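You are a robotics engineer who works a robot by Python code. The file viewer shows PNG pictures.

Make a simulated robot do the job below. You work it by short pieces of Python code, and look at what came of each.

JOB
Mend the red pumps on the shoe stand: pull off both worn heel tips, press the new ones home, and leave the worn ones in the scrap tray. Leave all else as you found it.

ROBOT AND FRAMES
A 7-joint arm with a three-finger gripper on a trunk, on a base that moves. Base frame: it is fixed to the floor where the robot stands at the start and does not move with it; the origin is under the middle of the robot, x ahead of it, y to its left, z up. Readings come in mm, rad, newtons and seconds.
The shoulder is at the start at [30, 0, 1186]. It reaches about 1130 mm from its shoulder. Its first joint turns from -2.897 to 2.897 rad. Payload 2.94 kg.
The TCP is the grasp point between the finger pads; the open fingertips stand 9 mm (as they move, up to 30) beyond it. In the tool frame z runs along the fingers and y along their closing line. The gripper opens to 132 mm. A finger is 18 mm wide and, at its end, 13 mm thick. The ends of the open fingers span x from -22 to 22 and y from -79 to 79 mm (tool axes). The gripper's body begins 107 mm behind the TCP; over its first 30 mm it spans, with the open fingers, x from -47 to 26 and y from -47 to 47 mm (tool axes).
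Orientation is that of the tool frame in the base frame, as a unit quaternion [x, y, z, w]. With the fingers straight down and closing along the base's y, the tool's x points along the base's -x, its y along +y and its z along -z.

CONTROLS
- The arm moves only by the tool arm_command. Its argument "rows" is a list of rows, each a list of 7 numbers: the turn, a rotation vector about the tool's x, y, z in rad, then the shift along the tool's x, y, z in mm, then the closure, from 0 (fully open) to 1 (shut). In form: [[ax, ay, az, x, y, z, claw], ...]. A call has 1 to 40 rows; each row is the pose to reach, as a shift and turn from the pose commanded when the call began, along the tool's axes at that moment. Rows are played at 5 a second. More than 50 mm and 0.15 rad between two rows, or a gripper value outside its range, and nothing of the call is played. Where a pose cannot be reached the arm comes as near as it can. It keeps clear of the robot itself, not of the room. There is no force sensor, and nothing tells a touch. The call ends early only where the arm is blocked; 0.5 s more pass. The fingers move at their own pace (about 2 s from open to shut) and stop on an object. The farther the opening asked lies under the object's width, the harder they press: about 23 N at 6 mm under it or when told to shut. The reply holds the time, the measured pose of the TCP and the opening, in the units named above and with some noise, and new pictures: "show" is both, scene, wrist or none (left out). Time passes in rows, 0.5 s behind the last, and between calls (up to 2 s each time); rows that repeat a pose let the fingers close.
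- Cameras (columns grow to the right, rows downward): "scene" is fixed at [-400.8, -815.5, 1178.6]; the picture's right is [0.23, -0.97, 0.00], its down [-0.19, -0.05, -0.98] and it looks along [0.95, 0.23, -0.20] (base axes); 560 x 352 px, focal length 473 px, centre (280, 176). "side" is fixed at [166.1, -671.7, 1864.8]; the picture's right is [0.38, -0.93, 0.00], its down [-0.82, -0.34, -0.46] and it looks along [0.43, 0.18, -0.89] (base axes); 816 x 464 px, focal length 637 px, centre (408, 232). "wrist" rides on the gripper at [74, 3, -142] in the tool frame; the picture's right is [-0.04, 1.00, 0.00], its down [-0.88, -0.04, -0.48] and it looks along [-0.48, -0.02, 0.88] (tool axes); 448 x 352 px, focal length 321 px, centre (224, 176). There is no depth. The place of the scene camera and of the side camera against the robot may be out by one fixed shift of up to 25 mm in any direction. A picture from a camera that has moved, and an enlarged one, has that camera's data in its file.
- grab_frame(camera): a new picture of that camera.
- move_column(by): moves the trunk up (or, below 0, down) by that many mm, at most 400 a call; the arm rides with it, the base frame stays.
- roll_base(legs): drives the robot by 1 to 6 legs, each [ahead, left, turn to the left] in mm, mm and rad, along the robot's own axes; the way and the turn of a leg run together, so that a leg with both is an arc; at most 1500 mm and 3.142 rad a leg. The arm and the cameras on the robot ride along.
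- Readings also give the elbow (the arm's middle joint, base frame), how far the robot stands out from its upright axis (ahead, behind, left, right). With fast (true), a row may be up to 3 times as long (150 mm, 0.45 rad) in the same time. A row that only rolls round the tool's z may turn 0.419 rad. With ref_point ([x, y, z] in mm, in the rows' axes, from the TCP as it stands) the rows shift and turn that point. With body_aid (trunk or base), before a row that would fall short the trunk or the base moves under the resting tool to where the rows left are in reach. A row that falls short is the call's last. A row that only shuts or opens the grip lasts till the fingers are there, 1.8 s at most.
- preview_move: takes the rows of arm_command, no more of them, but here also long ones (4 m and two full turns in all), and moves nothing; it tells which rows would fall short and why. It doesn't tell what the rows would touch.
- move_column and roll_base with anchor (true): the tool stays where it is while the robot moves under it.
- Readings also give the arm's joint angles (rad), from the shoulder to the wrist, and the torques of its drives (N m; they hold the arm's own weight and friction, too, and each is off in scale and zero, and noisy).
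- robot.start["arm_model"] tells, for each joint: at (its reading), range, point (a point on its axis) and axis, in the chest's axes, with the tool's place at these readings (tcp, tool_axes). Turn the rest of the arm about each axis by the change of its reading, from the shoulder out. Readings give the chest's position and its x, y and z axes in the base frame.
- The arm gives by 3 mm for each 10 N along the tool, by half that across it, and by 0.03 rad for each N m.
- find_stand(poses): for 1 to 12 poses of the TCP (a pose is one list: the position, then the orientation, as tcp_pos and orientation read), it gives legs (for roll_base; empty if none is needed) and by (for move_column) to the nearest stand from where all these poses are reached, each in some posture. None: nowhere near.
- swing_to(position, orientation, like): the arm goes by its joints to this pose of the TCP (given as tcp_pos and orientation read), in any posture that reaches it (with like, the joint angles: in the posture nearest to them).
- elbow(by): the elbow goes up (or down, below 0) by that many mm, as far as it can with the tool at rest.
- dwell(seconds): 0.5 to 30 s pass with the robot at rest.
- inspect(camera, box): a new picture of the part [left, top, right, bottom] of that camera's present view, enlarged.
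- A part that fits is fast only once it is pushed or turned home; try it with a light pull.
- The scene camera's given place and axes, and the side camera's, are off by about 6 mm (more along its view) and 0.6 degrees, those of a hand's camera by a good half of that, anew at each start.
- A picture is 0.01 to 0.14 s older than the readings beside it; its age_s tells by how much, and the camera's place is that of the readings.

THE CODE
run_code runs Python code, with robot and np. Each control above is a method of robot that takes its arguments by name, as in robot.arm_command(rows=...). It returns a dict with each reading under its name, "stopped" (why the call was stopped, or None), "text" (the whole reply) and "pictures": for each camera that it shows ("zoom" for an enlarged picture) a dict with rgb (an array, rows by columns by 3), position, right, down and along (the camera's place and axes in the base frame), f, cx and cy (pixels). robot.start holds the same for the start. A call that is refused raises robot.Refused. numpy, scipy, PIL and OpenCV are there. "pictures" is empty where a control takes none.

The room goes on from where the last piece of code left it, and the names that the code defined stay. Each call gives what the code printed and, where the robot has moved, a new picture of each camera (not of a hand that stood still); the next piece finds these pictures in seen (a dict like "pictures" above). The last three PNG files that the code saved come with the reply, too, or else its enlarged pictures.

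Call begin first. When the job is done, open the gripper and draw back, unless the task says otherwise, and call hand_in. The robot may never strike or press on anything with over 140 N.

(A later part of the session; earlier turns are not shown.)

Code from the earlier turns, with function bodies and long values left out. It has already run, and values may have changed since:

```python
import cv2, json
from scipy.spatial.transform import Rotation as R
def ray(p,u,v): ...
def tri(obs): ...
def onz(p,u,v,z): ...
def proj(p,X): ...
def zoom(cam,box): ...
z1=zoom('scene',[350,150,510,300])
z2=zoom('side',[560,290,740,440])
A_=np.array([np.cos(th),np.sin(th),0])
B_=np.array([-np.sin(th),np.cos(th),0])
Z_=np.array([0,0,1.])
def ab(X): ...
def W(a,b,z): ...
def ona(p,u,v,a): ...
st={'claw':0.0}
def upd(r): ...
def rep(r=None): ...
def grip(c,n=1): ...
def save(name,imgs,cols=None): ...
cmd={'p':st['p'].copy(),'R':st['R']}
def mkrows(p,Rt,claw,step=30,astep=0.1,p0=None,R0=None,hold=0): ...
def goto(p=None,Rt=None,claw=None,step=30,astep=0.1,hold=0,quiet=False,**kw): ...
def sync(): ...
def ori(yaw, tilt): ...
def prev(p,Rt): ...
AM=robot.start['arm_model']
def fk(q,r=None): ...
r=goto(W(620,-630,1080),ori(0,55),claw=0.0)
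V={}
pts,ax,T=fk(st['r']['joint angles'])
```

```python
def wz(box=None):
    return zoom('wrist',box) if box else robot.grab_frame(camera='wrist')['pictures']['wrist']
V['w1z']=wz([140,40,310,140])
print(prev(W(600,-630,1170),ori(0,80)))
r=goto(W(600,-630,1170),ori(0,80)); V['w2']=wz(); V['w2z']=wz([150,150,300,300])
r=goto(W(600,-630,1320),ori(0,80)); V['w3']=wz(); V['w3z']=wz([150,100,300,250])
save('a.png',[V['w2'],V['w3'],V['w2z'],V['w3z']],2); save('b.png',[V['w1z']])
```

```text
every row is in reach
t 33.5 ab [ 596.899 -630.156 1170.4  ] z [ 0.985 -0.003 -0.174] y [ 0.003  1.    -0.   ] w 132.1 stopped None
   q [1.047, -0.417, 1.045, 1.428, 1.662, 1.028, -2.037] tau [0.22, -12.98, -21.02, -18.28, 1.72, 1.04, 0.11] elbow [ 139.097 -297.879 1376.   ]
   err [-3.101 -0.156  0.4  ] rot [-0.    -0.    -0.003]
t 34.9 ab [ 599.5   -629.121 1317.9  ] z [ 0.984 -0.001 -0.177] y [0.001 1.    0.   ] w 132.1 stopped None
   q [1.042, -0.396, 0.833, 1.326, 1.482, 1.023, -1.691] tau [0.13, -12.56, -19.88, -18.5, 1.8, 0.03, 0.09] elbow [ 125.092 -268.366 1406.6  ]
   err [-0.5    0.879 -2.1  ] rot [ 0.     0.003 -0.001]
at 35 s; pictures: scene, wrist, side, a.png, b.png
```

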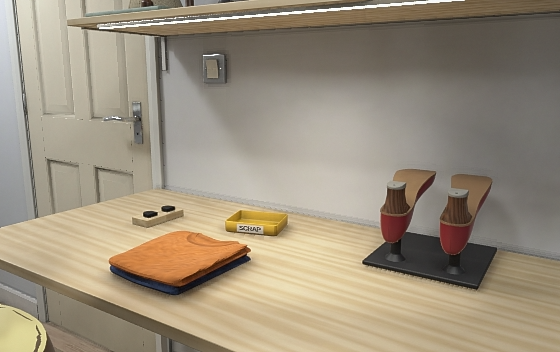

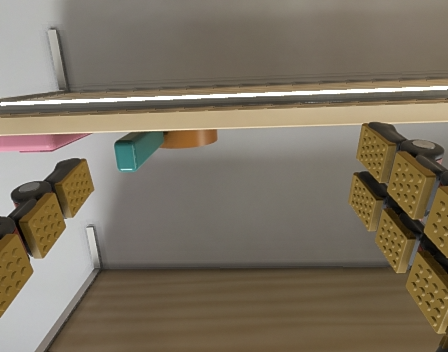

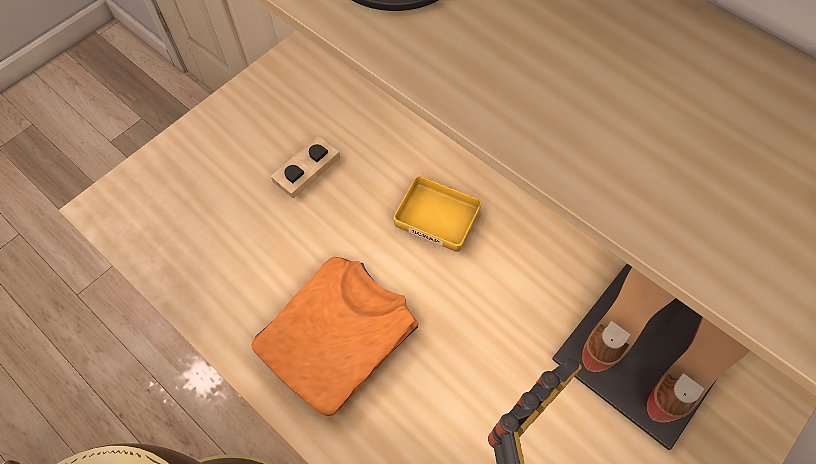

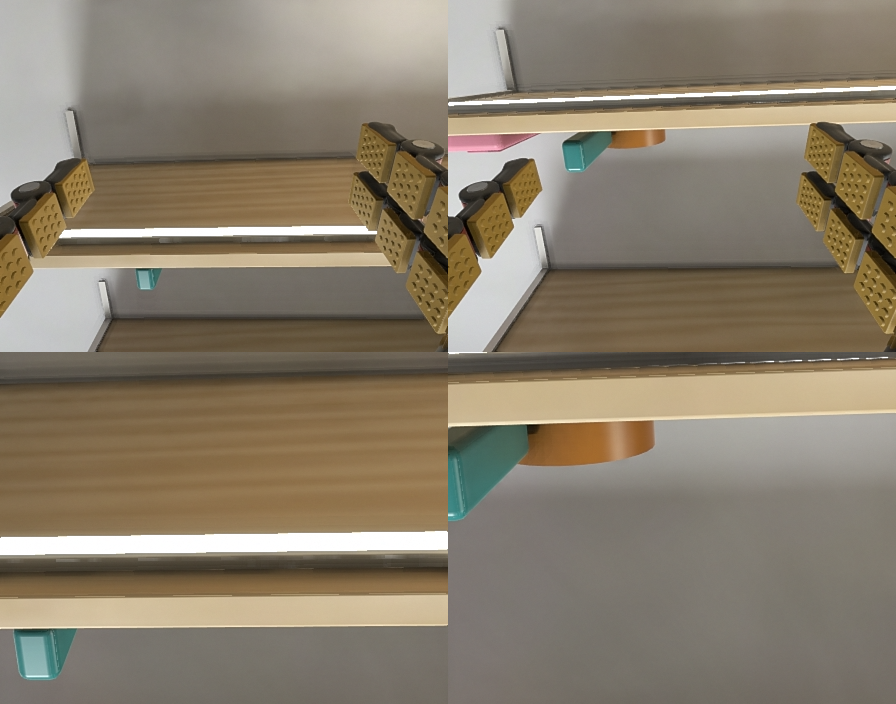

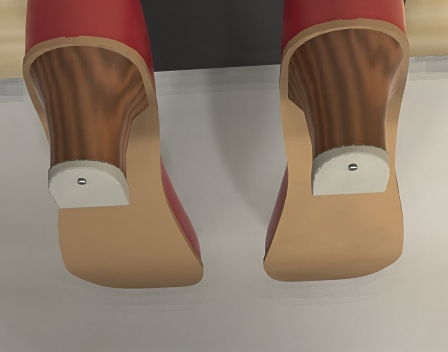

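```python
def tri2(o1,o2):
    (p,d),(q,e)=ray(*o1),ray(*o2)
    p,d,q,e=[ab(v)[[0,2]] for v in (p,d,q,e)]
    s=np.linalg.solve(np.c_[d,-e],q-p); return p+d*s[0]
print(V['w3']['rgb'][78:132,224].mean(1).astype(int))
print('front bottom',tri2((V['w2z'],224,596-352),(V['w3z'],224,373-352)))
print('front top',tri2((V['w2z'],224,627-352),(V['w3z'],224,420-352)))
print('led front low',tri2((V['w2z'],224,556-352),(V['w3'],224,98)))
print('back',tri2((V['w2z'],224,377-352),(V['w3'],224,85)))
for nm,o in [('L',[(V['w1z'],352.5,167),(z1,195,82),(z2,289.5,156)]),('R',[(V['w1z'],82,181.5),(z1,342,101),(z2,515.5,323)])]:
    print(nm,[ (ab(tri(x)[0]),tri(x)[1]) for x in (o,o[:2],[o[0],o[2]])])
r=goto(W(620,-630,1100),ori(0,55),quiet=True)
r=goto(W(700,-630,1060),ori(0,35)); V['w4']=wz(); 
```

```text
[101 106  92  96 101 104  94  74  73 102 122 127 133 117 138 138 255 254 254 255 117  93  95  85  84  68  68  80  76 108 103 110 132 185 181 179 177 177 177
 177 178 178 178 178 179 178 180 176 174 202 222 167 169 169]
front bottom [ 728.558 1300.995]
front top [ 732.149 1319.107]
led front low [ 749.943 1293.361]
back [1058.226 1294.507]
L [(array([ 812.699, -570.419,  968.576]), [8.98, 9.31, 6.44]), (array([ 755.686, -582.975,  984.888]), [3.33, 3.33]), (array([ 823.262, -572.931,  955.44 ]), [2.29, 2.29])]
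R [(array([ 819.76 , -689.331,  967.615]), [8.81, 8.53, 6.81]), (array([ 791.344, -687.74 ,  974.62 ]), [5.15, 5.15]), (array([ 831.416, -695.153,  953.739]), [1.68, 1.68])]
t 38.3 ab [ 698.401 -629.909 1059.3  ] z [ 0.574 -0.003 -0.819] y [-0.003  1.    -0.006] w 132.1 stopped None
   q [0.735, 0.054, 0.639, 1.223, 0.552, 0.822, -1.04] tau [1.02, -20.54, -21.92, -18.2, 0.86, -0.92, 0.1] elbow [ 240.851 -354.789 1381.8  ]
   err [-1.599  0.091 -0.7  ] rot [-0.006 -0.     0.003]
at 38 s; pictures: scene, wrist, side
```

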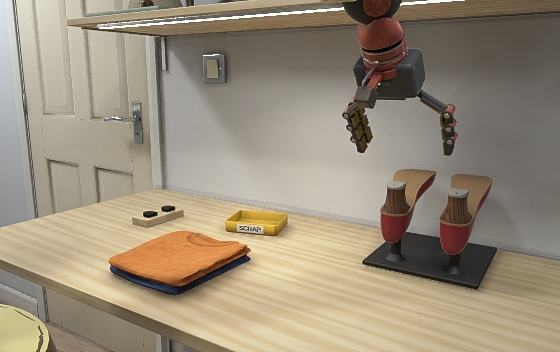

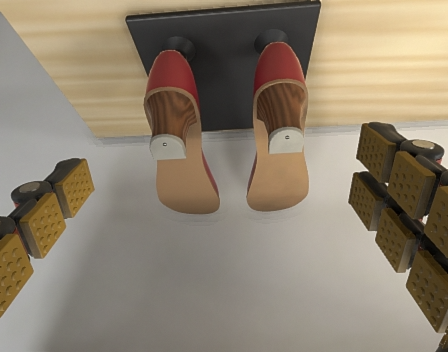

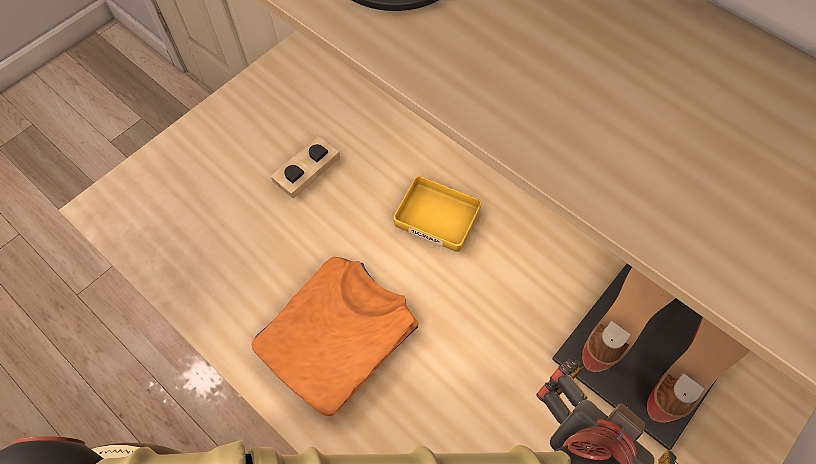

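```python
def clear(p,Rt):
    # distance of the wrist ball (r=46) from the shelf slab and light strip
    c=ab(np.array(p)-Rt.apply([0,0,268.]))
    def dbox(a0,a1,z0,z1): return np.hypot(max(a0-c[0],0,c[0]-a1),max(z0-c[2],0,c[2]-z1))
    return round(min(dbox(727,1100,1299,1325),dbox(748,775,1291,1300))-46,1)
V['w4z']=wz([140,100,320,200])
P5=(W(780,-600,1010),ori(0,25)); print(clear(*P5))
r=goto(*P5); V['w5']=wz(); V['w5L']=wz([225,120,365,230]); V['w5R']=wz([20,120,160,230])
save('a.png',[V['w4z'],V['w5'],V['w5L'],V['w5R']],2)
```

```text
29.9
t 39.6 ab [ 778.695 -598.817 1009.5  ] z [ 0.424  0.    -0.906] y [-0.003  1.    -0.001] w 132.1 stopped None
   q [0.581, 0.302, 0.536, 1.052, 0.307, 0.895, -0.737] tau [0.8, -24.88, -22.5, -17.96, 0.6, -0.95, 0.06] elbow [ 318.903 -373.237 1348.   ]
   err [-1.305  1.183 -0.5  ] rot [-0.001 -0.001  0.003]
at 40 s; pictures: scene, wrist, side, a.png
```

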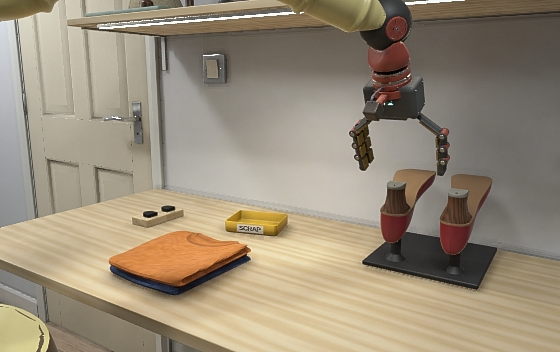

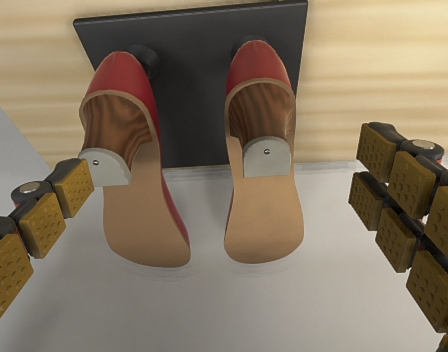

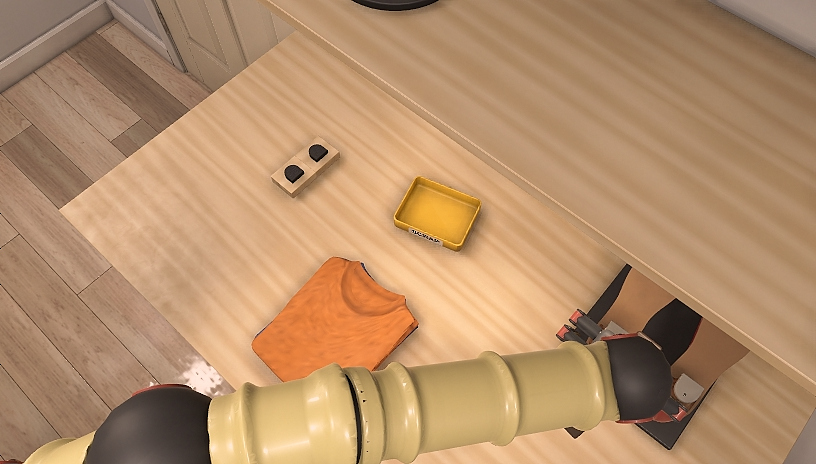

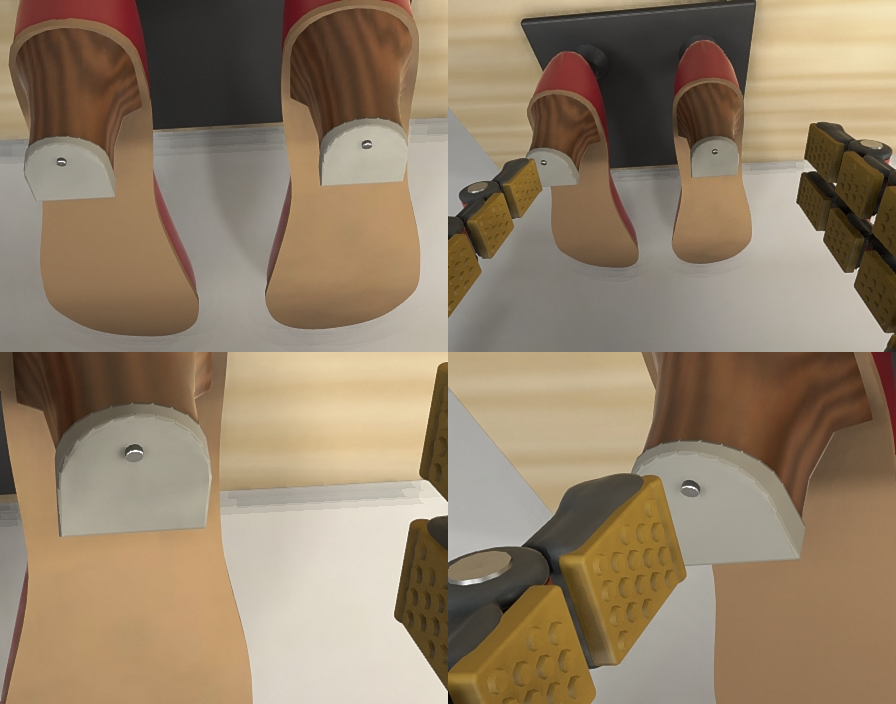

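```python
def look(X,cam_name=None,half=55):
    w=wz(); u,v=proj(w,X); h=half
    box=[int(max(0,u-h*1.27)),int(max(0,v-h)),int(min(448,u+h*1.27)),int(min(352,v+h))]
    z=wz(box); z['tcp']=st['p'].copy(); z['R']=st['R']; z['q']=st['r']['joint angles']; return w,z
HL=W(832,-573,955);HR=W(840,-693,955)
r=goto(W(740,-560,1030),ori(0,35),quiet=True)
P6=(W(790,-490,1010),ori(-55,45)); print(clear(*P6),prev(*P6))
r=goto(*P6); V['w6'],V['w6L']=look(HL,half=35); _,V['w6R']=look(HR,half=30)
save('a.png',[V['w6L'],V['w6R']],2)
```

```text
63.5 every row is in reach
t 44.4 ab [ 790.107 -487.94  1007.6  ] z [ 0.412 -0.579 -0.703] y [ 0.815  0.58  -0.   ] w 132.1 stopped None
   q [0.173, -0.012, 0.876, 1.18, -0.902, 0.691, 1.381] tau [0.59, -21.2, -22.92, -17.93, -0.78, -0.72, 0.13] elbow [ 293.62  -263.186 1352.3  ]
   err [ 0.107  2.06  -2.4  ] rot [-0.005 -0.003  0.007]
at 44 s; pictures: scene, wrist, side, a.png
```

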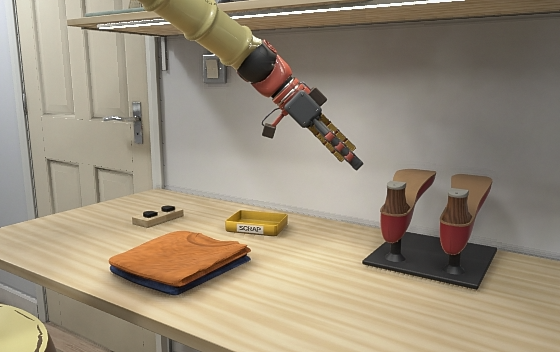

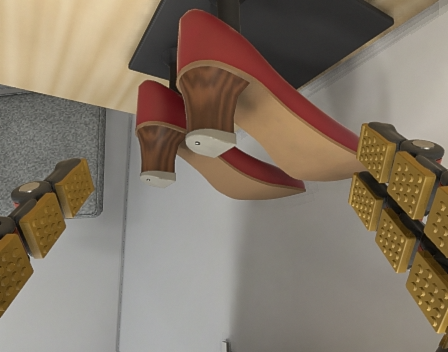

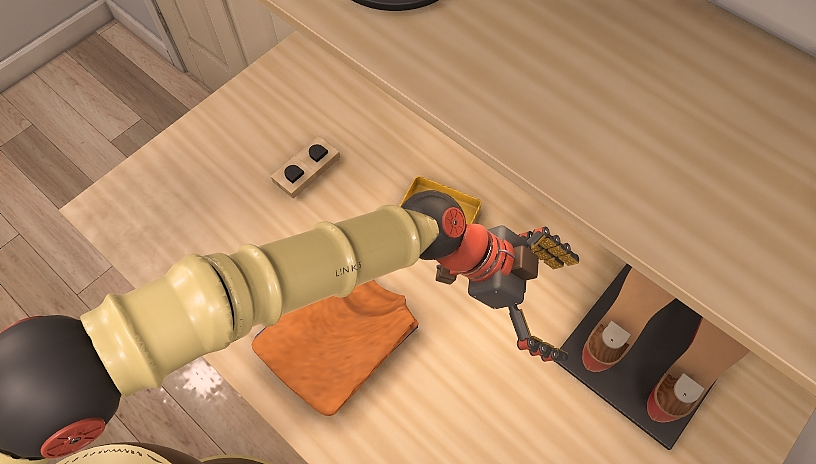

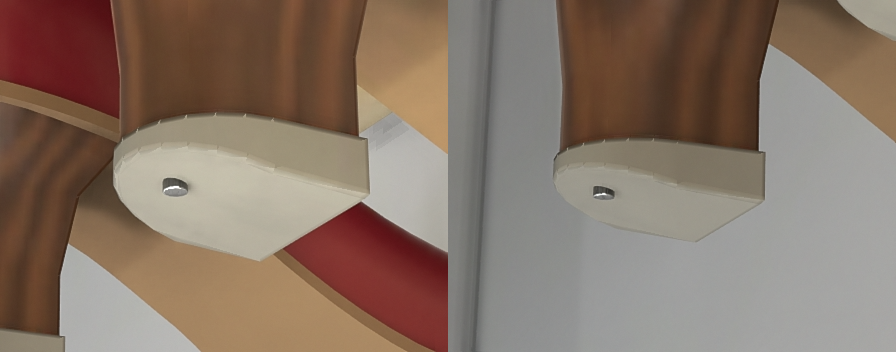

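```python
r=goto(W(740,-560,1040),ori(-10,35),quiet=True)
P7=(W(760,-700,1020),ori(35,40)); print(clear(*P7),prev(*P7))
r=goto(*P7); V['w7'],V['w7L']=look(HL,half=35); _,V['w7R']=look(HR,half=35)
P8=(W(800,-660,1000),ori(3,25)); print(clear(*P8),prev(*P8))
r=goto(W(770,-670,1020),ori(10,30),quiet=True)
r=goto(*P8); V['w8'],V['w8L']=look(HL,half=35); _,V['w8R']=look(HR,half=35)
save('a.png',[V['w7L'],V['w7R'],V['w8L'],V['w8R']],2)
```

```text
84.8 every row is in reach
t 49.2 ab [ 757.609 -698.368 1020.3  ] z [ 0.526  0.367 -0.768] y [-0.576  0.817 -0.004] w 132.1 stopped None
   q [0.833, 0.628, 0.405, 0.74, 0.714, 1.332, -1.616] tau [0.98, -29.51, -23.12, -17.65, 1.35, -0.04, 0.05] elbow [ 334.507 -485.74  1272.8  ]
   err [-2.391  1.632  0.3  ] rot [-0.005 -0.001  0.003]
23.0 every row is in reach
t 52.1 ab [ 801.004 -657.852 1000.2  ] z [ 0.427  0.021 -0.904] y [-0.051  0.999 -0.001] w 132.1 stopped None
   q [0.637, 0.497, 0.431, 0.895, 0.33, 0.99, -0.831] tau [0.56, -28.47, -23.55, -18.43, 0.63, -0.88, 0.06] elbow [ 353.75  -419.964 1310.6  ]
   err [1.004 2.148 0.2  ] rot [-0.    -0.005 -0.001]
at 52 s; pictures: scene, wrist, side, a.png
```

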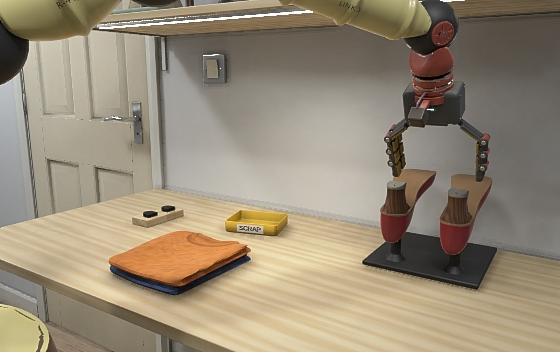

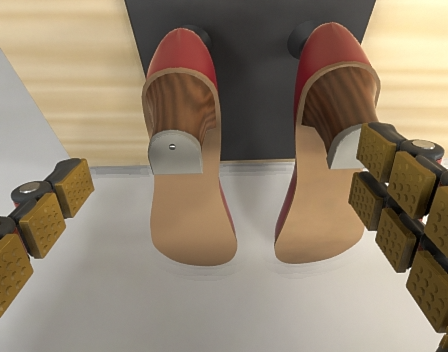

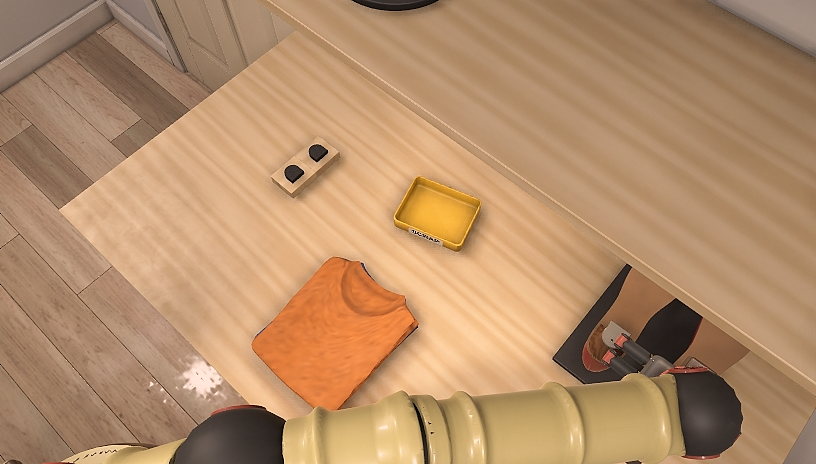

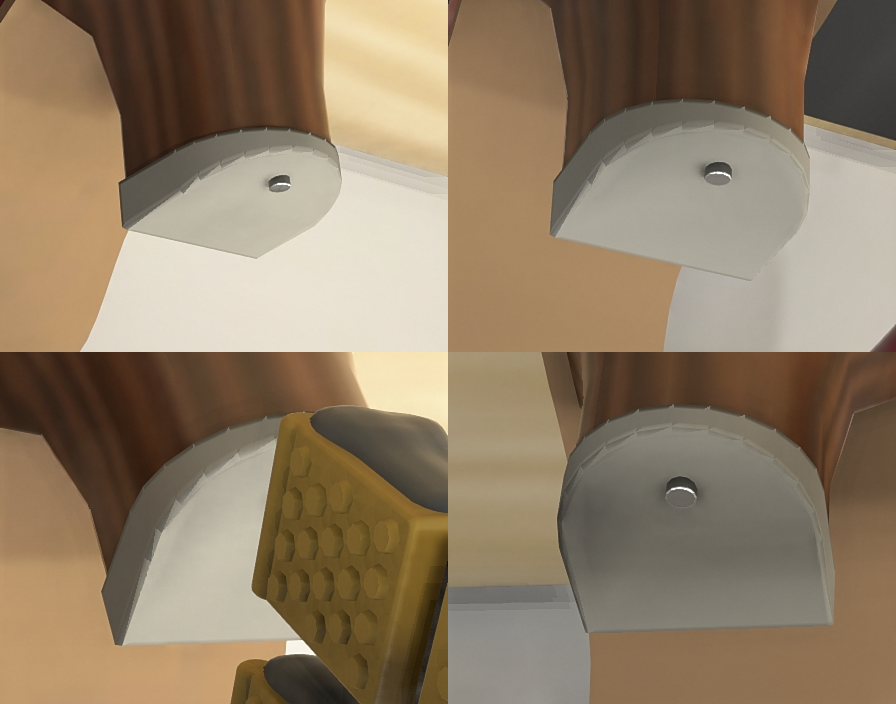

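```python
from scipy.optimize import least_squares
OBS=[]
def add(v,pre,**k):
    for n,uv in k.items(): OBS.append((V[v],pre+n,np.array(uv,float)))
add('w1z','L',N=(352.5,168),Cm=(314,195),Cp=(386,191.5)); add('w1z','R',N=(82,182.5),Cm=(58.5,208),Cp=(129,204))
add('w4z','L',N=(367,146),Cm=(323,185),Cp=(405,181)); add('w4z','R',N=(61.5,163),Cm=(37,200.5),Cp=(114,197))
add('w5L','L',N=(134.5,104),Cm=(61,184),Cp=(206,176)); add('w5R','R',N=(243,139),Cp=(353,207),Bp=(356,178))
add('w6L','L',N=(176,190),Cp=(370,194),Cm=(260,261),Bp=(366,139)); add('w6R','R',N=(156,195),Cp=(317,199),Cm=(249,241),Bp=(317,152))
add('w7L','L',N=(280,186),Cm=(123,228),Cp=(257,258),Bm=(119,182)); add('w7R','R',N=(270,177),Cm=(103,235),Cp=(305,281),Bm=(106,180))
add('w8L','L',Cm=(118,293),Bm=(102,242)); add('w8R','R',N=(233,145),Cm=(139,280),Cp=(385,273))
def corr(p,c):
    M=np.c_[p['right'],p['down'],p['along']]
    q=dict(p); q['position']=p['position']+M@c[:3]; M2=M@R.from_rotvec(c[3:6]).as_matrix()
    q['right'],q['down'],q['along']=M2.T; return q
def BA(OBS,init,sig=0.4,verbose=True):
    names=sorted({o[1] for o in OBS})
    names=[n for n in names if sum(o[1]==n for o in OBS)>1]
    ob=[o for o in OBS if o[1] in names]
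    x0=np.r_[np.zeros(6),np.concatenate([init(n) for n in names])]
    def res(x):
        out=[x[:3]/2.5,x[3:6]/0.005]
        for p,n,uv in ob:
            X=x[6+3*names.index(n):9+3*names.index(n)]; q=corr(p,x[:6])
            out.append((proj(q,X)-uv)/p['f']*((X-q['position'])@q['along'])/sig)
        return np.concatenate(out)
    s=least_squares(res,x0,x_scale=np.r_[1,1,1,.003,.003,.003,np.ones(len(x0)-6)])
    cov=np.linalg.inv(s.jac.T@s.jac); sd=np.sqrt(np.diag(cov))
    print('cam',s.x[:6],'sd',sd[:6],'rms mm',np.sqrt(np.mean(s.fun[6:]**2))*sig)
    P={n:s.x[6+3*i:9+3*i] for i,n in enumerate(names)}
    if verbose:
        for i,n in enumerate(names): print(n,ab(P[n]),sd[6+3*i:9+3*i])
    return s.x[:6],P,[(o[1],s.fun[6+2*i:8+2*i]*sig) for i,o in enumerate(ob)]
CC,PT,rs=BA(OBS,lambda n:HL if n[0]=='L' else HR)
print([(n,np.round(e,1).tolist()) for n,e in rs])
```

```text
cam [-1.504 -5.212  9.945 -0.002  0.008  0.006] sd [0.611 0.832 0.923 0.002 0.002 0.002] rms mm 0.6160770841629437
LBm [ 846.686 -586.723  948.871] [1.393 0.577 1.551]
LCm [ 847.371 -585.327  957.509] [0.4   0.367 1.174]
LCp [ 845.964 -551.79   957.852] [0.419 0.394 1.178]
LN [ 822.279 -570.094  955.428] [0.413 0.406 1.162]
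RBp [ 851.456 -670.574  947.969] [0.475 0.716 1.335]
RCm [ 853.077 -704.296  956.609] [0.429 0.415 1.229]
RCp [ 851.778 -670.956  956.585] [0.4   0.378 1.207]
RN [ 827.957 -688.78   954.302] [0.424 0.409 1.194]
[('LN', [0.1, 1.2]), ('LCm', [-0.7, 1.0]), ('LCp', [-0.3, 1.0]), ('RN', [0.2, 0.9]), ('RCm', [0.3, 1.0]), ('RCp', [0.1, 1.0]), ('LN', [0.2, -1.1]), ('LCm', [-0.4, -1.0]), ('LCp', [-0.2, -1.1]), ('RN', [0.5, -1.0]), ('RCm', [0.0, -0.9]), ('RCp', [0.8, -1.3]), ('LN', [-0.6, 0.6]), ('LCm', [-0.6, 0.8]), ('LCp', [-0.2, 0.7]), ('RN', [-0.6, 0.8]), ('RCp', [-0.8, 0.8]), ('RBp', [0.0, 0.4]), ('LN', [0.1, -0.4]), ('LCp', [0.3, -0.5]), ('LCm', [0.3, -1.0]), ('RN', [-0.1, -0.6]), ('RCp', [-0.2, -0.6]), ('RCm', [-0.2, -0.7]), ('RBp', [-0.2, -0.4]), ('LN', [0.2, -0.3]), ('LCm', [0.6, -0.3]), ('LCp', [0.6, -0.1]), ('LBm', [0.0, -0.1]), ('RN', [0.2, -0.6]), ('RCm', [0.2, -0.4]), ('RCp', [-0.0, -0.6]), ('LCm', [0.9, 0.4]), ('LBm', [-0.0, 0.1]), ('RN', [-0.1, 0.5]), ('RCm', [-0.4, 1.0]), ('RCp', [0.0, 0.7])]
at 52 s; pictures: none, as the robot has not moved
```

```python
r=goto(W(740,-630,1040),ori(2.6,25))
F={}
F['o1']=wz([50,145,120,200]); F['o2']=wz([330,115,440,205]); F['ow']=st['r']['width']
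r=grip(0.66,3); F['m']=wz([150,100,300,218]); F['mw']=r['width']
r=grip(0.75,3); F['c']=wz([160,105,290,207]); F['cw']=r['width']
F['cs']=zoom('scene',[360,120,453,178]); F['p']=st['p'].copy(); F['R']=st['R']
print(F['ow'],F['mw'],F['cw'])
save('a.png',[F['o1'],F['o2'],F['m'],F['c']],2); save('b.png',[F['cs']])
```

```text
t 53.9 ab [ 736.62  -628.045 1041.3  ] z [ 0.426  0.024 -0.904] y [-0.054  0.999  0.001] w 132.1 stopped None
   q [0.66, 0.271, 0.496, 1.086, 0.344, 0.97, -0.864] tau [0.6, -23.81, -22.68, -18.42, 0.63, -0.75, 0.07] elbow [ 292.949 -380.229 1365.   ]
   err [-3.38   1.955  1.3  ] rot [ 0.001 -0.005  0.008]
132.1 45.0 33.1
at 58 s; pictures: scene, wrist, side, a.png, b.png
```

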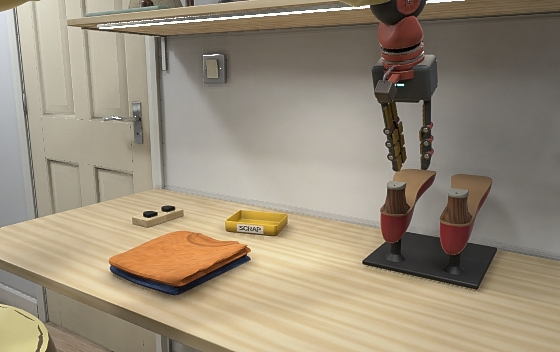

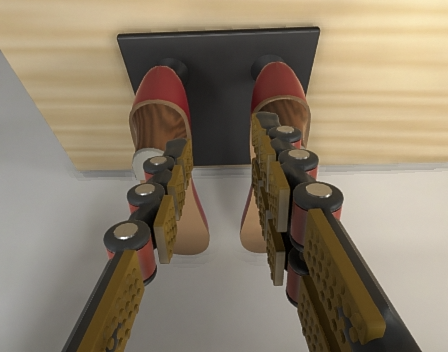

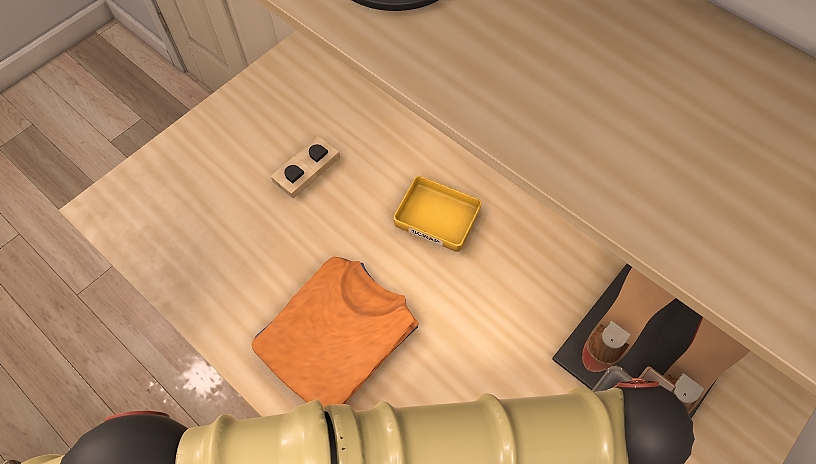

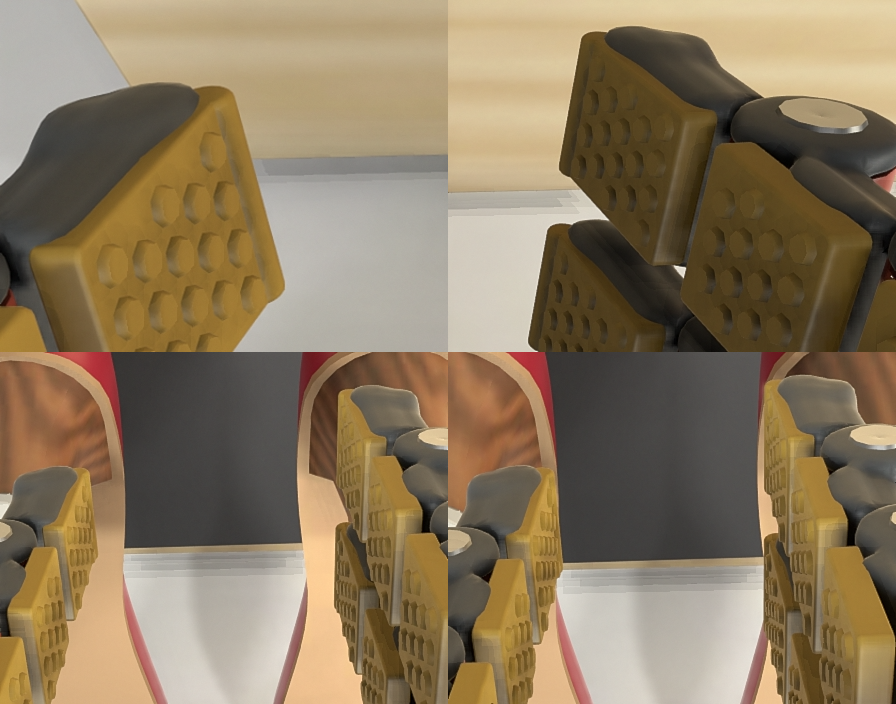

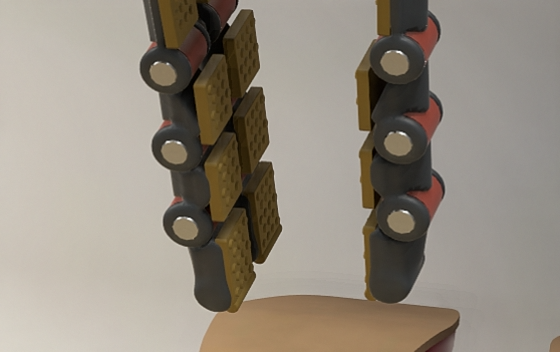

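```python
def totool(p,tp,Rt):
    q=dict(p); q['position']=Rt.inv().apply(p['position']-tp)
    for k in ('right','down','along'): q[k]=Rt.inv().apply(p[k])
    return q
FC=totool(F['c'],F['p'],F['R']); print({k:v for k,v in FC.items() if k!='rgb'})
def tc(p):
    q=dict(p)
    for k in ('position','right','down','along'): q[k]=FC[k]
    return q
FO=[('o1',(233,90),9,-66,'o'),('o1',(284,293),-9,-66,'o'),('o2',(134,35),22,66,'o'),('o2',(112,171),4,66,'o'),('o2',(101,227),-4,66,'o'),('o2',(81,343),-22,66,'o'),
    ('m',(90,119),9,-22.5,'m'),('m',(97,203),-9,-22.5,'m'),('m',(339,39),22,22.5,'m'),('m',(335,174),-4,22.5,'m'),('m',(335,248),-22,22.5,'m'),
    ('c',(108,119),9,-16.5,'c'),('c',(114,215),-9,-16.5,'c'),('c',(317,31),22,16.5,'c'),('c',(317,134),4,16.5,'c'),('c',(316,185),-4,16.5,'c')]
for cc in (np.zeros(6),CC):
    print('--')
    for k,uv,x,y,_ in FO:
        o,d=ray(corr(tc(F[k]),cc),*uv); zt={'o':9,'m':29,'c':30}[_]
        print(k,x,y,'at y plane',o+d*(y-o[1])/d[1],'at z plane',o+d*(zt-o[2])/d[2])
```

```text
{'position': array([  75.005,    1.993, -142.52 ]), 'right': array([-0.042,  0.999,  0.002]), 'down': array([-0.879, -0.036, -0.476]), 'along': array([-0.475, -0.022,  0.88 ]), 'f': 1105.5, 'cx': 220.6, 'cy': 244.9, 'age_s': 0.04}
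--
o1 9 -66 at y plane [ 12.746 -66.     -5.478] at z plane [  6.169 -73.183   9.   ]
o1 -9 -66 at y plane [ -4.341 -66.     -6.153] at z plane [-13.158 -73.555   9.   ]
o2 22 66 at y plane [20.733 66.     5.555] at z plane [19.471 67.489  9.   ]
o2 4 66 at y plane [ 2.346 66.     5.242] at z plane [ 0.498 67.628  9.   ]
o2 -4 66 at y plane [-6.139 66.     5.699] at z plane [-7.946 67.425  9.   ]
o2 -22 66 at y plane [-24.676  66.      5.819] at z plane [-26.813  67.373   9.   ]
m 9 -22.5 at y plane [ 16.265 -22.5     5.355] at z plane [  6.873 -26.416  29.   ]
m -9 -22.5 at y plane [  2.048 -22.5     2.593] at z plane [-11.228 -26.957  29.   ]
m 22 22.5 at y plane [16.782 22.5   41.345] at z plane [20.692 21.123 29.   ]
m -4 22.5 at y plane [-14.281  22.5    44.749] at z plane [-6.772 20.775 29.   ]
m -22 22.5 at y plane [-31.354  22.5    42.403] at z plane [-23.645  21.014  29.   ]
c 9 -16.5 at y plane [ 17.586 -16.5     2.014] at z plane [  6.469 -20.081  30.   ]
c -9 -16.5 at y plane [  4.403 -16.5    -1.723] at z plane [-11.505 -20.667  30.   ]
c 22 16.5 at y plane [13.058 16.5   52.326] at z plane [20.156 14.838 30.   ]
c 4 16.5 at y plane [-7.222 16.5   52.605] at z plane [ 2.304 14.819 30.   ]
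c -4 16.5 at y plane [-19.281  16.5    55.413] at z plane [-7.176 14.637 30.   ]
--
o1 9 -66 at y plane [ 12.756 -66.      5.743] at z plane [ 11.279 -67.58    9.   ]
o1 -9 -66 at y plane [ -4.221 -66.      4.967] at z plane [ -6.563 -67.967   9.   ]
o2 22 66 at y plane [20.135 66.    16.373] at z plane [22.871 62.728  9.   ]
o2 4 66 at y plane [ 1.67  66.    16.097] at z plane [ 5.197 62.844  9.   ]
o2 -4 66 at y plane [-6.852 66.    16.56 ] at z plane [-2.671 62.649  9.   ]
o2 -22 66 at y plane [-25.487  66.     16.709] at z plane [-20.257  62.586   9.   ]
m 9 -22.5 at y plane [ 16.334 -22.5    15.702] at z plane [ 11.033 -24.577  29.   ]
m -9 -22.5 at y plane [  2.376 -22.5    12.618] at z plane [ -5.882 -25.114  29.   ]
m 22 22.5 at y plane [16.836 22.5   50.597] at z plane [23.733 19.883 29.   ]
m -4 22.5 at y plane [-14.02   22.5    54.047] at z plane [-2.    19.522 29.   ]
m -22 22.5 at y plane [-31.19   22.5    52.107] at z plane [-17.821  19.724  29.   ]
c 9 -16.5 at y plane [ 17.883 -16.5    11.723] at z plane [ 10.594 -18.668  30.   ]
c -9 -16.5 at y plane [  5.089 -16.5     7.53 ] at z plane [ -6.215 -19.246  30.   ]
c 22 16.5 at y plane [13.73  16.5   59.672] at z plane [23.238 14.008 30.   ]
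c 4 16.5 at y plane [-6.325 16.5   60.259] at z plane [ 6.51  13.967 30.   ]
c -4 16.5 at y plane [-18.14   16.5    62.897] at z plane [-2.374 13.783 30.   ]
at 58 s; pictures: none, as the robot has not moved
```

```python
def BA2(OBS,init,sig=0.25,st_=0.6,sr=0.002,verbose=True,extra=None):
    names=sorted({o[1] for o in OBS}); names=[n for n in names if sum(o[1]==n for o in OBS)>1]
    ob=[o for o in OBS if o[1] in names]
    keys=[]; 
    def key(p): return tuple(np.round(p['position']/3).astype(int))
    vid=[]
    for o in ob:
        for j,k in enumerate(keys):
            if np.linalg.norm(k-o[0]['position'])<1.5: vid.append(j);break
        else: keys.append(o[0]['position']); vid.append(len(keys)-1)
    nv=len(keys); n0=9+6*nv
    x0=np.r_[np.zeros(6),9,29,30,np.zeros(6*nv),np.concatenate([init(n) for n in names])]
    def res(x):
        out=[x[:3]/np.array([3,3,7]),x[3:6]/0.005,(x[6:9]-[9,29,30])/np.array([0.5,1.5,1.0])]
        e=x[9:n0].reshape(nv,6); out+= [(e[:,:3]/st_).ravel(),(e[:,3:]/sr).ravel()]
        for k,uv,fx,fy,t in FO:
            q=corr(tc(F[k]),x[:6]); X=np.array([fx,fy,x[6+'omc'.index(t)]])
            out.append((proj(q,X)-uv)/q['f']*((X-q['position'])@q['along'])/0.6)
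        for (p,n,uv),j in zip(ob,vid):
            X=x[n0+3*names.index(n):n0+3+3*names.index(n)]; q=corr(corr(p,x[:6]),e[j])
            out.append((proj(q,X)-uv)/p['f']*((X-q['position'])@q['along'])/sig)
        return np.concatenate(out)
    s=least_squares(res,x0,x_scale='jac')
    sd=np.sqrt(np.diag(np.linalg.inv(s.jac.T@s.jac)))
    print('cam',s.x[:9],'sd',sd[:9],'rms',np.sqrt(np.mean(s.fun[-2*len(ob):]**2))*sig,'cost',s.cost)
    P={n:s.x[n0+3*i:n0+3+3*i] for i,n in enumerate(names)}
    if verbose:
        for i,n in enumerate(names): print(n,ab(P[n]),sd[n0+3*i:n0+3+3*i])
        print(s.x[9:n0].reshape(nv,6))
    return s.x[:6],P
CC,PT=BA2(OBS,lambda n:HL if n[0]=='L' else HR)
for k,uv,x,y,_ in FO:
    o,d=ray(corr(tc(F[k]),CC),*uv); zt={'o':9,'m':29,'c':30}[_]
    print(k,x,y,'at z plane',o+d*(zt-o[2])/d[2])
def C(p): return corr(p,CC)
print('front bottom',tri2((C(V['w2z']),224,596-352),(C(V['w3z']),224,373-352)))
print('led front low',tri2((C(V['w2z']),224,556-352),(C(V['w3']),224,98)))
```

```text
cam [ 1.699 -3.894  7.865 -0.004  0.005  0.001  8.56  30.215 30.141] sd [0.563 0.454 0.641 0.002 0.003 0.002 0.449 0.752 0.691] rms 0.1745954755491348 cost 36.39024765126368
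LBm [ 848.17  -583.217  949.964] [1.217 0.601 0.874]
LCm [ 847.873 -582.795  959.338] [0.632 0.514 0.572]
LCp [ 846.451 -549.241  959.47 ] [0.631 0.543 0.571]
LN [ 822.673 -567.609  957.05 ] [0.595 0.495 0.553]
RBp [ 853.003 -669.695  949.43 ] [0.747 0.704 0.727]
RCm [ 853.945 -702.517  958.581] [0.788 0.576 0.704]
RCp [ 852.551 -669.034  958.637] [0.724 0.527 0.653]
RN [ 828.584 -687.     956.343] [0.707 0.512 0.662]
[[ 0.273  0.232  0.651 -0.001  0.001  0.001]
 [ 0.255 -0.636  0.63   0.002  0.     0.001]
 [-0.37   0.287 -0.145 -0.001 -0.001  0.   ]
 [-0.035 -0.939 -0.327  0.002 -0.001 -0.   ]
 [-0.355 -0.024 -0.101 -0.001 -0.     0.   ]
 [-0.222  0.482 -1.336 -0.001  0.    -0.001]]
o1 9 -66 at z plane [  9.068 -66.413   9.   ]
o1 -9 -66 at z plane [ -9.182 -66.783   9.   ]
o2 22 66 at z plane [21.544 66.308  9.   ]
o2 4 66 at z plane [ 3.565 66.495  9.   ]
o2 -4 66 at z plane [-4.443 66.328  9.   ]
o2 -22 66 at z plane [-22.35   66.333   9.   ]
m 9 -22.5 at z plane [  9.151 -22.499  29.   ]
m -9 -22.5 at z plane [ -8.08  -23.005  29.   ]
m 22 22.5 at z plane [22.28  22.657 29.   ]
m -4 22.5 at z plane [-3.885 22.369 29.   ]
m -22 22.5 at z plane [-19.979  22.623  29.   ]
c 9 -16.5 at z plane [  8.737 -16.486  30.   ]
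c -9 -16.5 at z plane [ -8.38  -17.033  30.   ]
c 22 16.5 at z plane [21.752 16.689 30.   ]
c 4 16.5 at z plane [ 4.745 16.696 30.   ]
c -4 16.5 at z plane [-4.291 16.537 30.   ]
front bottom [ 736.313 1300.993]
led front low [ 757.759 1293.482]
at 58 s; pictures: none, as the robot has not moved
```

```python
def clear(p,Rt):
    c=ab(np.array(p)-Rt.apply([0,0,268.]))
    def dbox(a0,a1,z0,z1): return np.hypot(max(a0-c[0],0,c[0]-a1),max(z0-c[2],0,c[2]-z1))
    return round(min(dbox(734,1100,1300,1325),dbox(756,785,1292,1301))-45.5,1)
def servo(p,Rt,tol=0.35,rtol=0.003,n=4,claw=None,step=20,verbose=True):
    assert clear(p,Rt)>6,clear(p,Rt)
    for i in range(n):
        sync(); goto(p,Rt,claw=claw,step=step,quiet=True,hold=1)
        e=st['p']-p; er=(st['R']*Rt.inv()).as_rotvec()
        if st['r']['stopped'] or (np.linalg.norm(e)<tol and np.linalg.norm(er)<rtol): break
    if verbose: rep(); print('   servo',i+1,'err',ab(e),ab(er),'clear',clear(st['p'],st['R']))
    sync()
def tcp_for(ft,Rt,L=30.): return ft-Rt.apply([0,0,L])
def hv(yaw): return np.cos(np.radians(yaw))*A_+np.sin(np.radians(yaw))*B_
YAW=2.6
FL=(PT['LCm']+PT['LCp'])/2; FR=(PT['RCm']+PT['RCp'])/2
FL[2]=950.0; FR[2]=949.4
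Rg=ori(YAW,24)
gL=tcp_for(FL-9.5*hv(YAW)-1*Z_,Rg); gR=tcp_for(FR-9.5*hv(YAW)-1*Z_,Rg)
print(ab(gL),clear(gL,Rg),clear(gL+25*Z_,Rg))
goto(gL-50*hv(YAW)+35*Z_,Rg,claw=0.6,quiet=True)
servo(gL-12*hv(YAW)+20*Z_,Rg)
def draw(p,pts,col=(0,255,0),lines=False,img=None):
    im=(p['rgb'] if img is None else img).copy()
    uv=[proj(p,X) for X in pts]
    for i,u in enumerate(uv):
        if lines:
            if i: cv2.line(im,tuple(np.round(uv[i-1]*16).astype(int).tolist()),tuple(np.round(u*16).astype(int).tolist()),col,1,cv2.LINE_AA,4)
        else: cv2.circle(im,tuple(np.round(u*16).astype(int).tolist()),32,col,1,cv2.LINE_AA,4)
    return im
a=wz([160,95,300,205]); b=zoom('scene',[355,150,448,208])
save('a.png',[draw(C(a),[PT[k] for k in ('LN','LCm','LCp')]),b],2)
```

```text
[ 825.482 -567.003  976.406] 35.2 11.0
t 62.0 ab [ 814.032 -567.534  996.6  ] z [ 0.407  0.023 -0.913] y [-0.053  0.999  0.002] w 53.2 stopped None
   q [0.517, 0.386, 0.48, 1.019, 0.284, 0.913, -0.705] tau [0.82, -26.95, -22.87, -17.94, 0.66, -1.06, 0.04] elbow [ 345.798 -369.961 1335.6  ]
   servo 4 err [0.538 0.013 0.194] [ 0.002 -0.001  0.007] clear 20.1
at 62 s; pictures: scene, wrist, side, a.png
```

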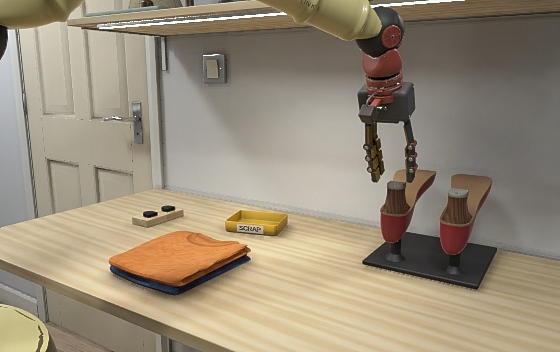

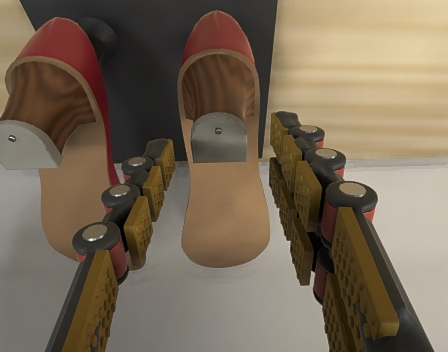

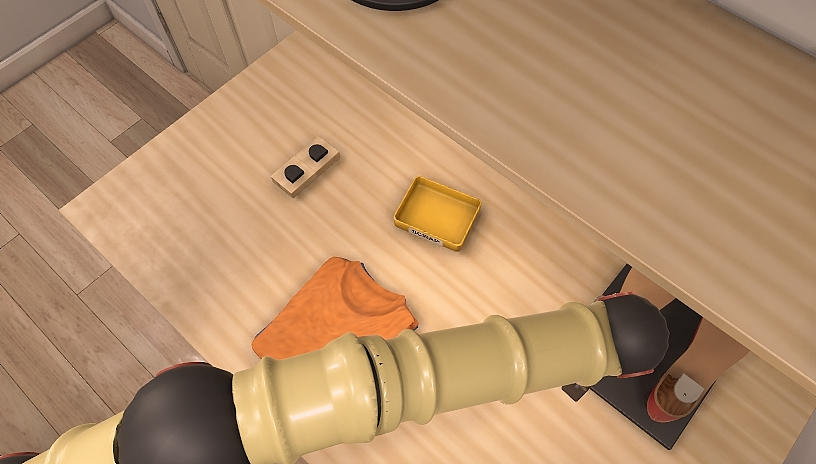

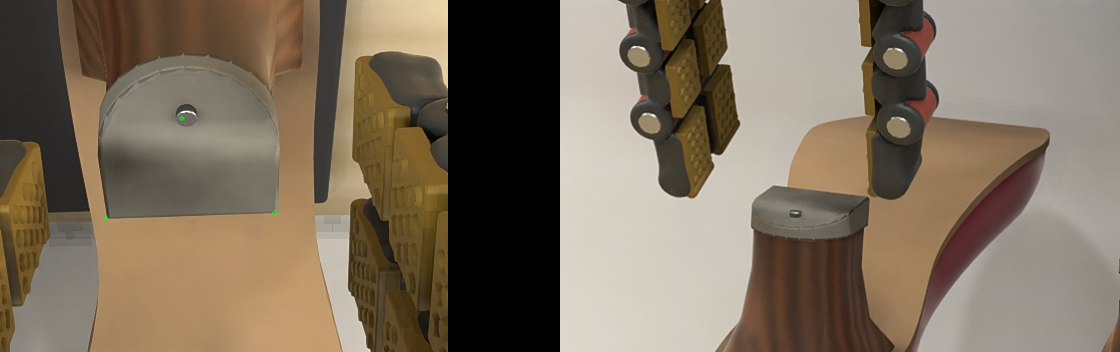

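```python
gL=gL+0.5*B_
servo(gL,Rg,rtol=0.009,step=8)
a=wz([150,85,300,203]); b=zoom('scene',[355,155,448,213])
save('a.png',[draw(C(a),[PT[k] for k in ('LN','LCm','LCp')]),b],2)
```

```text
t 64.6 ab [ 826.327 -566.516  976.7  ] z [ 0.409  0.015 -0.912] y [-0.051  0.999 -0.006] w 53.2 stopped None
   q [0.506, 0.421, 0.485, 1.004, 0.283, 0.881, -0.703] tau [0.63, -27.35, -23.05, -17.98, 0.53, -1.08, 0.01] elbow [ 356.172 -373.582 1322.1  ]
   servo 4 err [ 0.845 -0.013  0.294] [-0.006 -0.003  0.006] clear 35.1
at 65 s; pictures: scene, wrist, side, a.png
```

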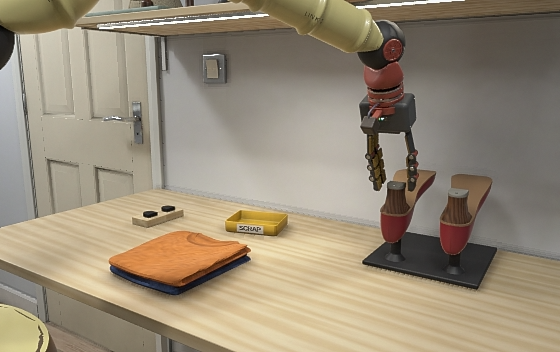

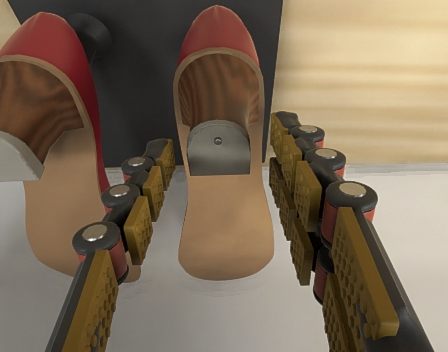

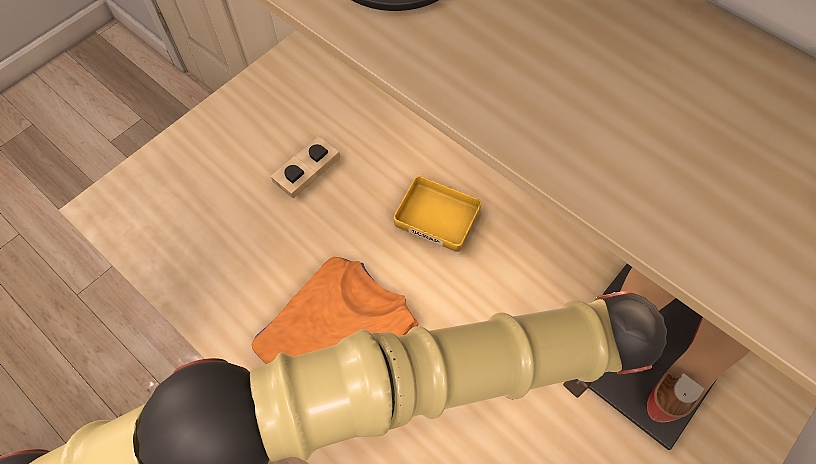

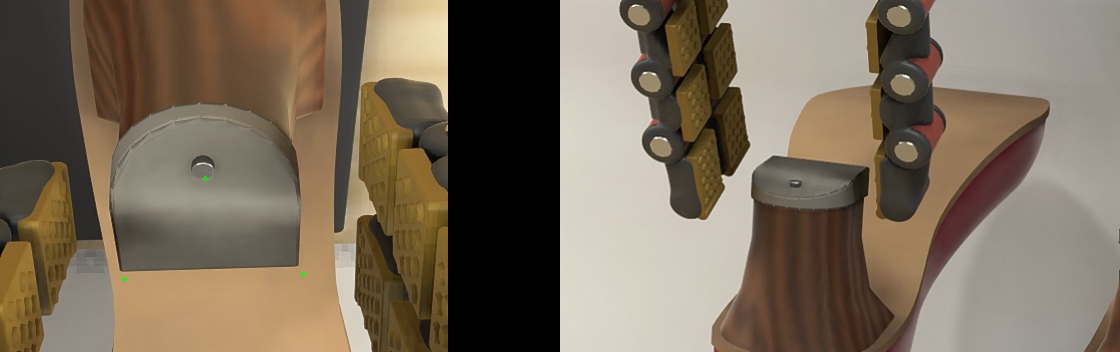

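```python
r=grip(0.82,4); rep()
a=wz([150,85,300,203]); b=zoom('scene',[355,155,448,213])
save('a.png',[a,b],2)
```

```text
t 66.4 ab [ 825.934 -568.502  975.8  ] z [ 0.407  0.015 -0.913] y [-0.049  0.999 -0.006] w 33.9 stopped None
   q [0.506, 0.417, 0.487, 1.005, 0.279, 0.88, -0.702] tau [-1.4, -27.36, -23.14, -17.58, 1.0, -0.28, 0.06] elbow [ 355.912 -373.47  1325.6  ]
at 66 s; pictures: scene, wrist, side, a.png
```

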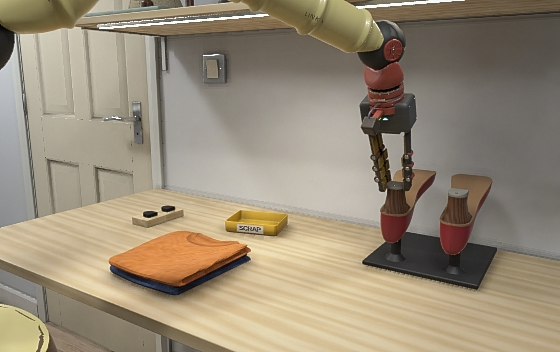

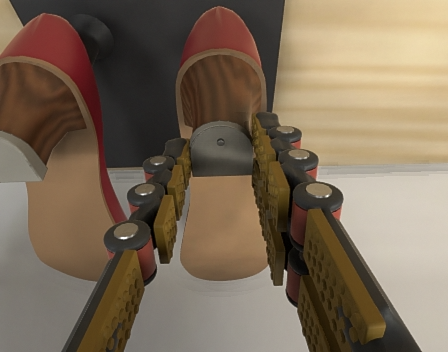

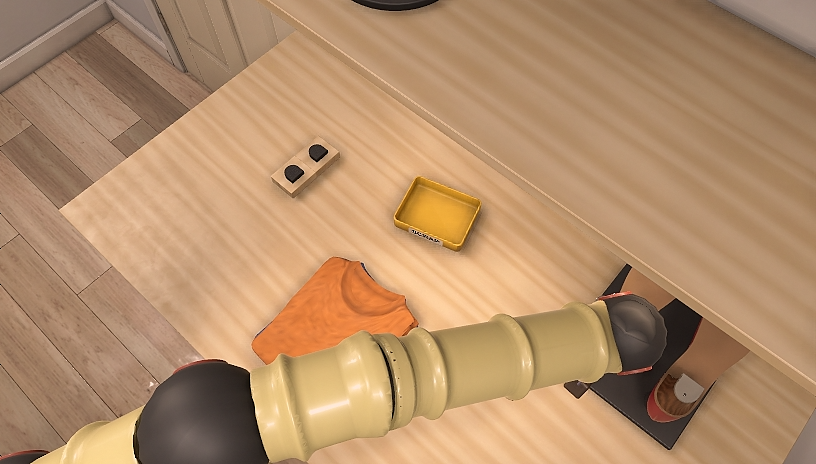

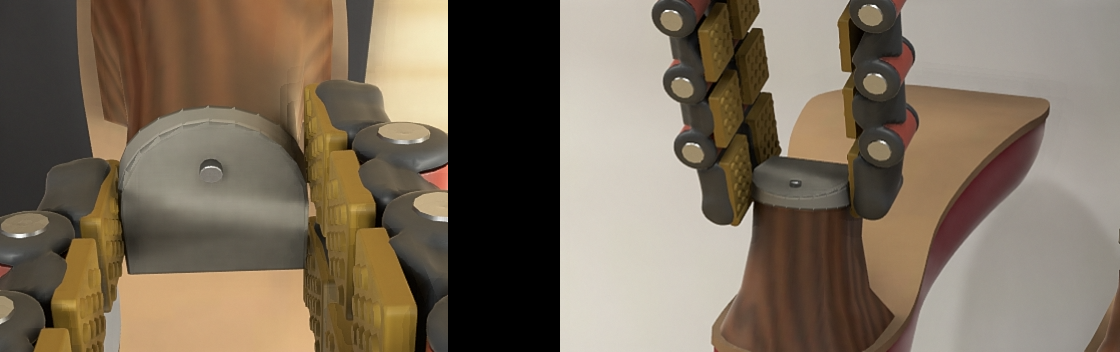

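```python
def force(tau0,r=None):
    r=r or st['r']; pts,ax,T=fk(r['joint angles'],r); tip=pts[-1]+T[:,2]*30
    J=np.array([np.cross(ax[i],(tip-pts[i])/1000) for i in range(7)])
    f=np.linalg.lstsq(J,np.array(r['joint torques'])-tau0,rcond=None)[0]
    return ab(f)  # force that the hand puts on the world
def nudge(d,tau0=None,hold=1,step=3):
    goto(cmd['p']+d,quiet=True,hold=hold,step=step)
    print('cmd',ab(cmd['p']),'meas',ab(st['p']),'w',st['r']['width'],'F',None if tau0 is None else np.round(force(tau0),1),st['r']['stopped'] or '')
tau0=np.array([0.7,-27.35,-23.05,-17.98,0.58,-1.05,0.03])
print(force(tau0))
nudge(-1.8*B_,tau0)
ims=[]
for k in range(4):
    nudge(2.5*Z_,tau0); ims.append(zoom('scene',[355,155,448,213]))
save('a.png',ims,2)
```

```text
[-0.265  2.973  0.393]
cmd [ 826.327 -568.316  976.7  ] meas [ 826.063 -568.558  975.9  ] w 33.9 F [ 3.2 -0.3  1.6] 
cmd [ 826.327 -568.316  979.2  ] meas [ 826.193 -568.614  975.9  ] w 33.9 F [ 2.4 -2.9  5.1] 
cmd [ 826.327 -568.316  981.7  ] meas [ 826.323 -568.67   976.   ] w 33.9 F [ 6.1 -3.2  8.2] 
cmd [ 826.327 -568.316  984.2  ] meas [ 825.247 -568.129  983.8  ] w 33.9 F [ 2.4 -1.4 -2.5] 
cmd [ 826.327 -568.316  986.7  ] meas [ 825.154 -568.166  983.8  ] w 33.9 F [-1.7 -0.6 -0.4]
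at 70 s; pictures: scene, wrist, side, a.png
```

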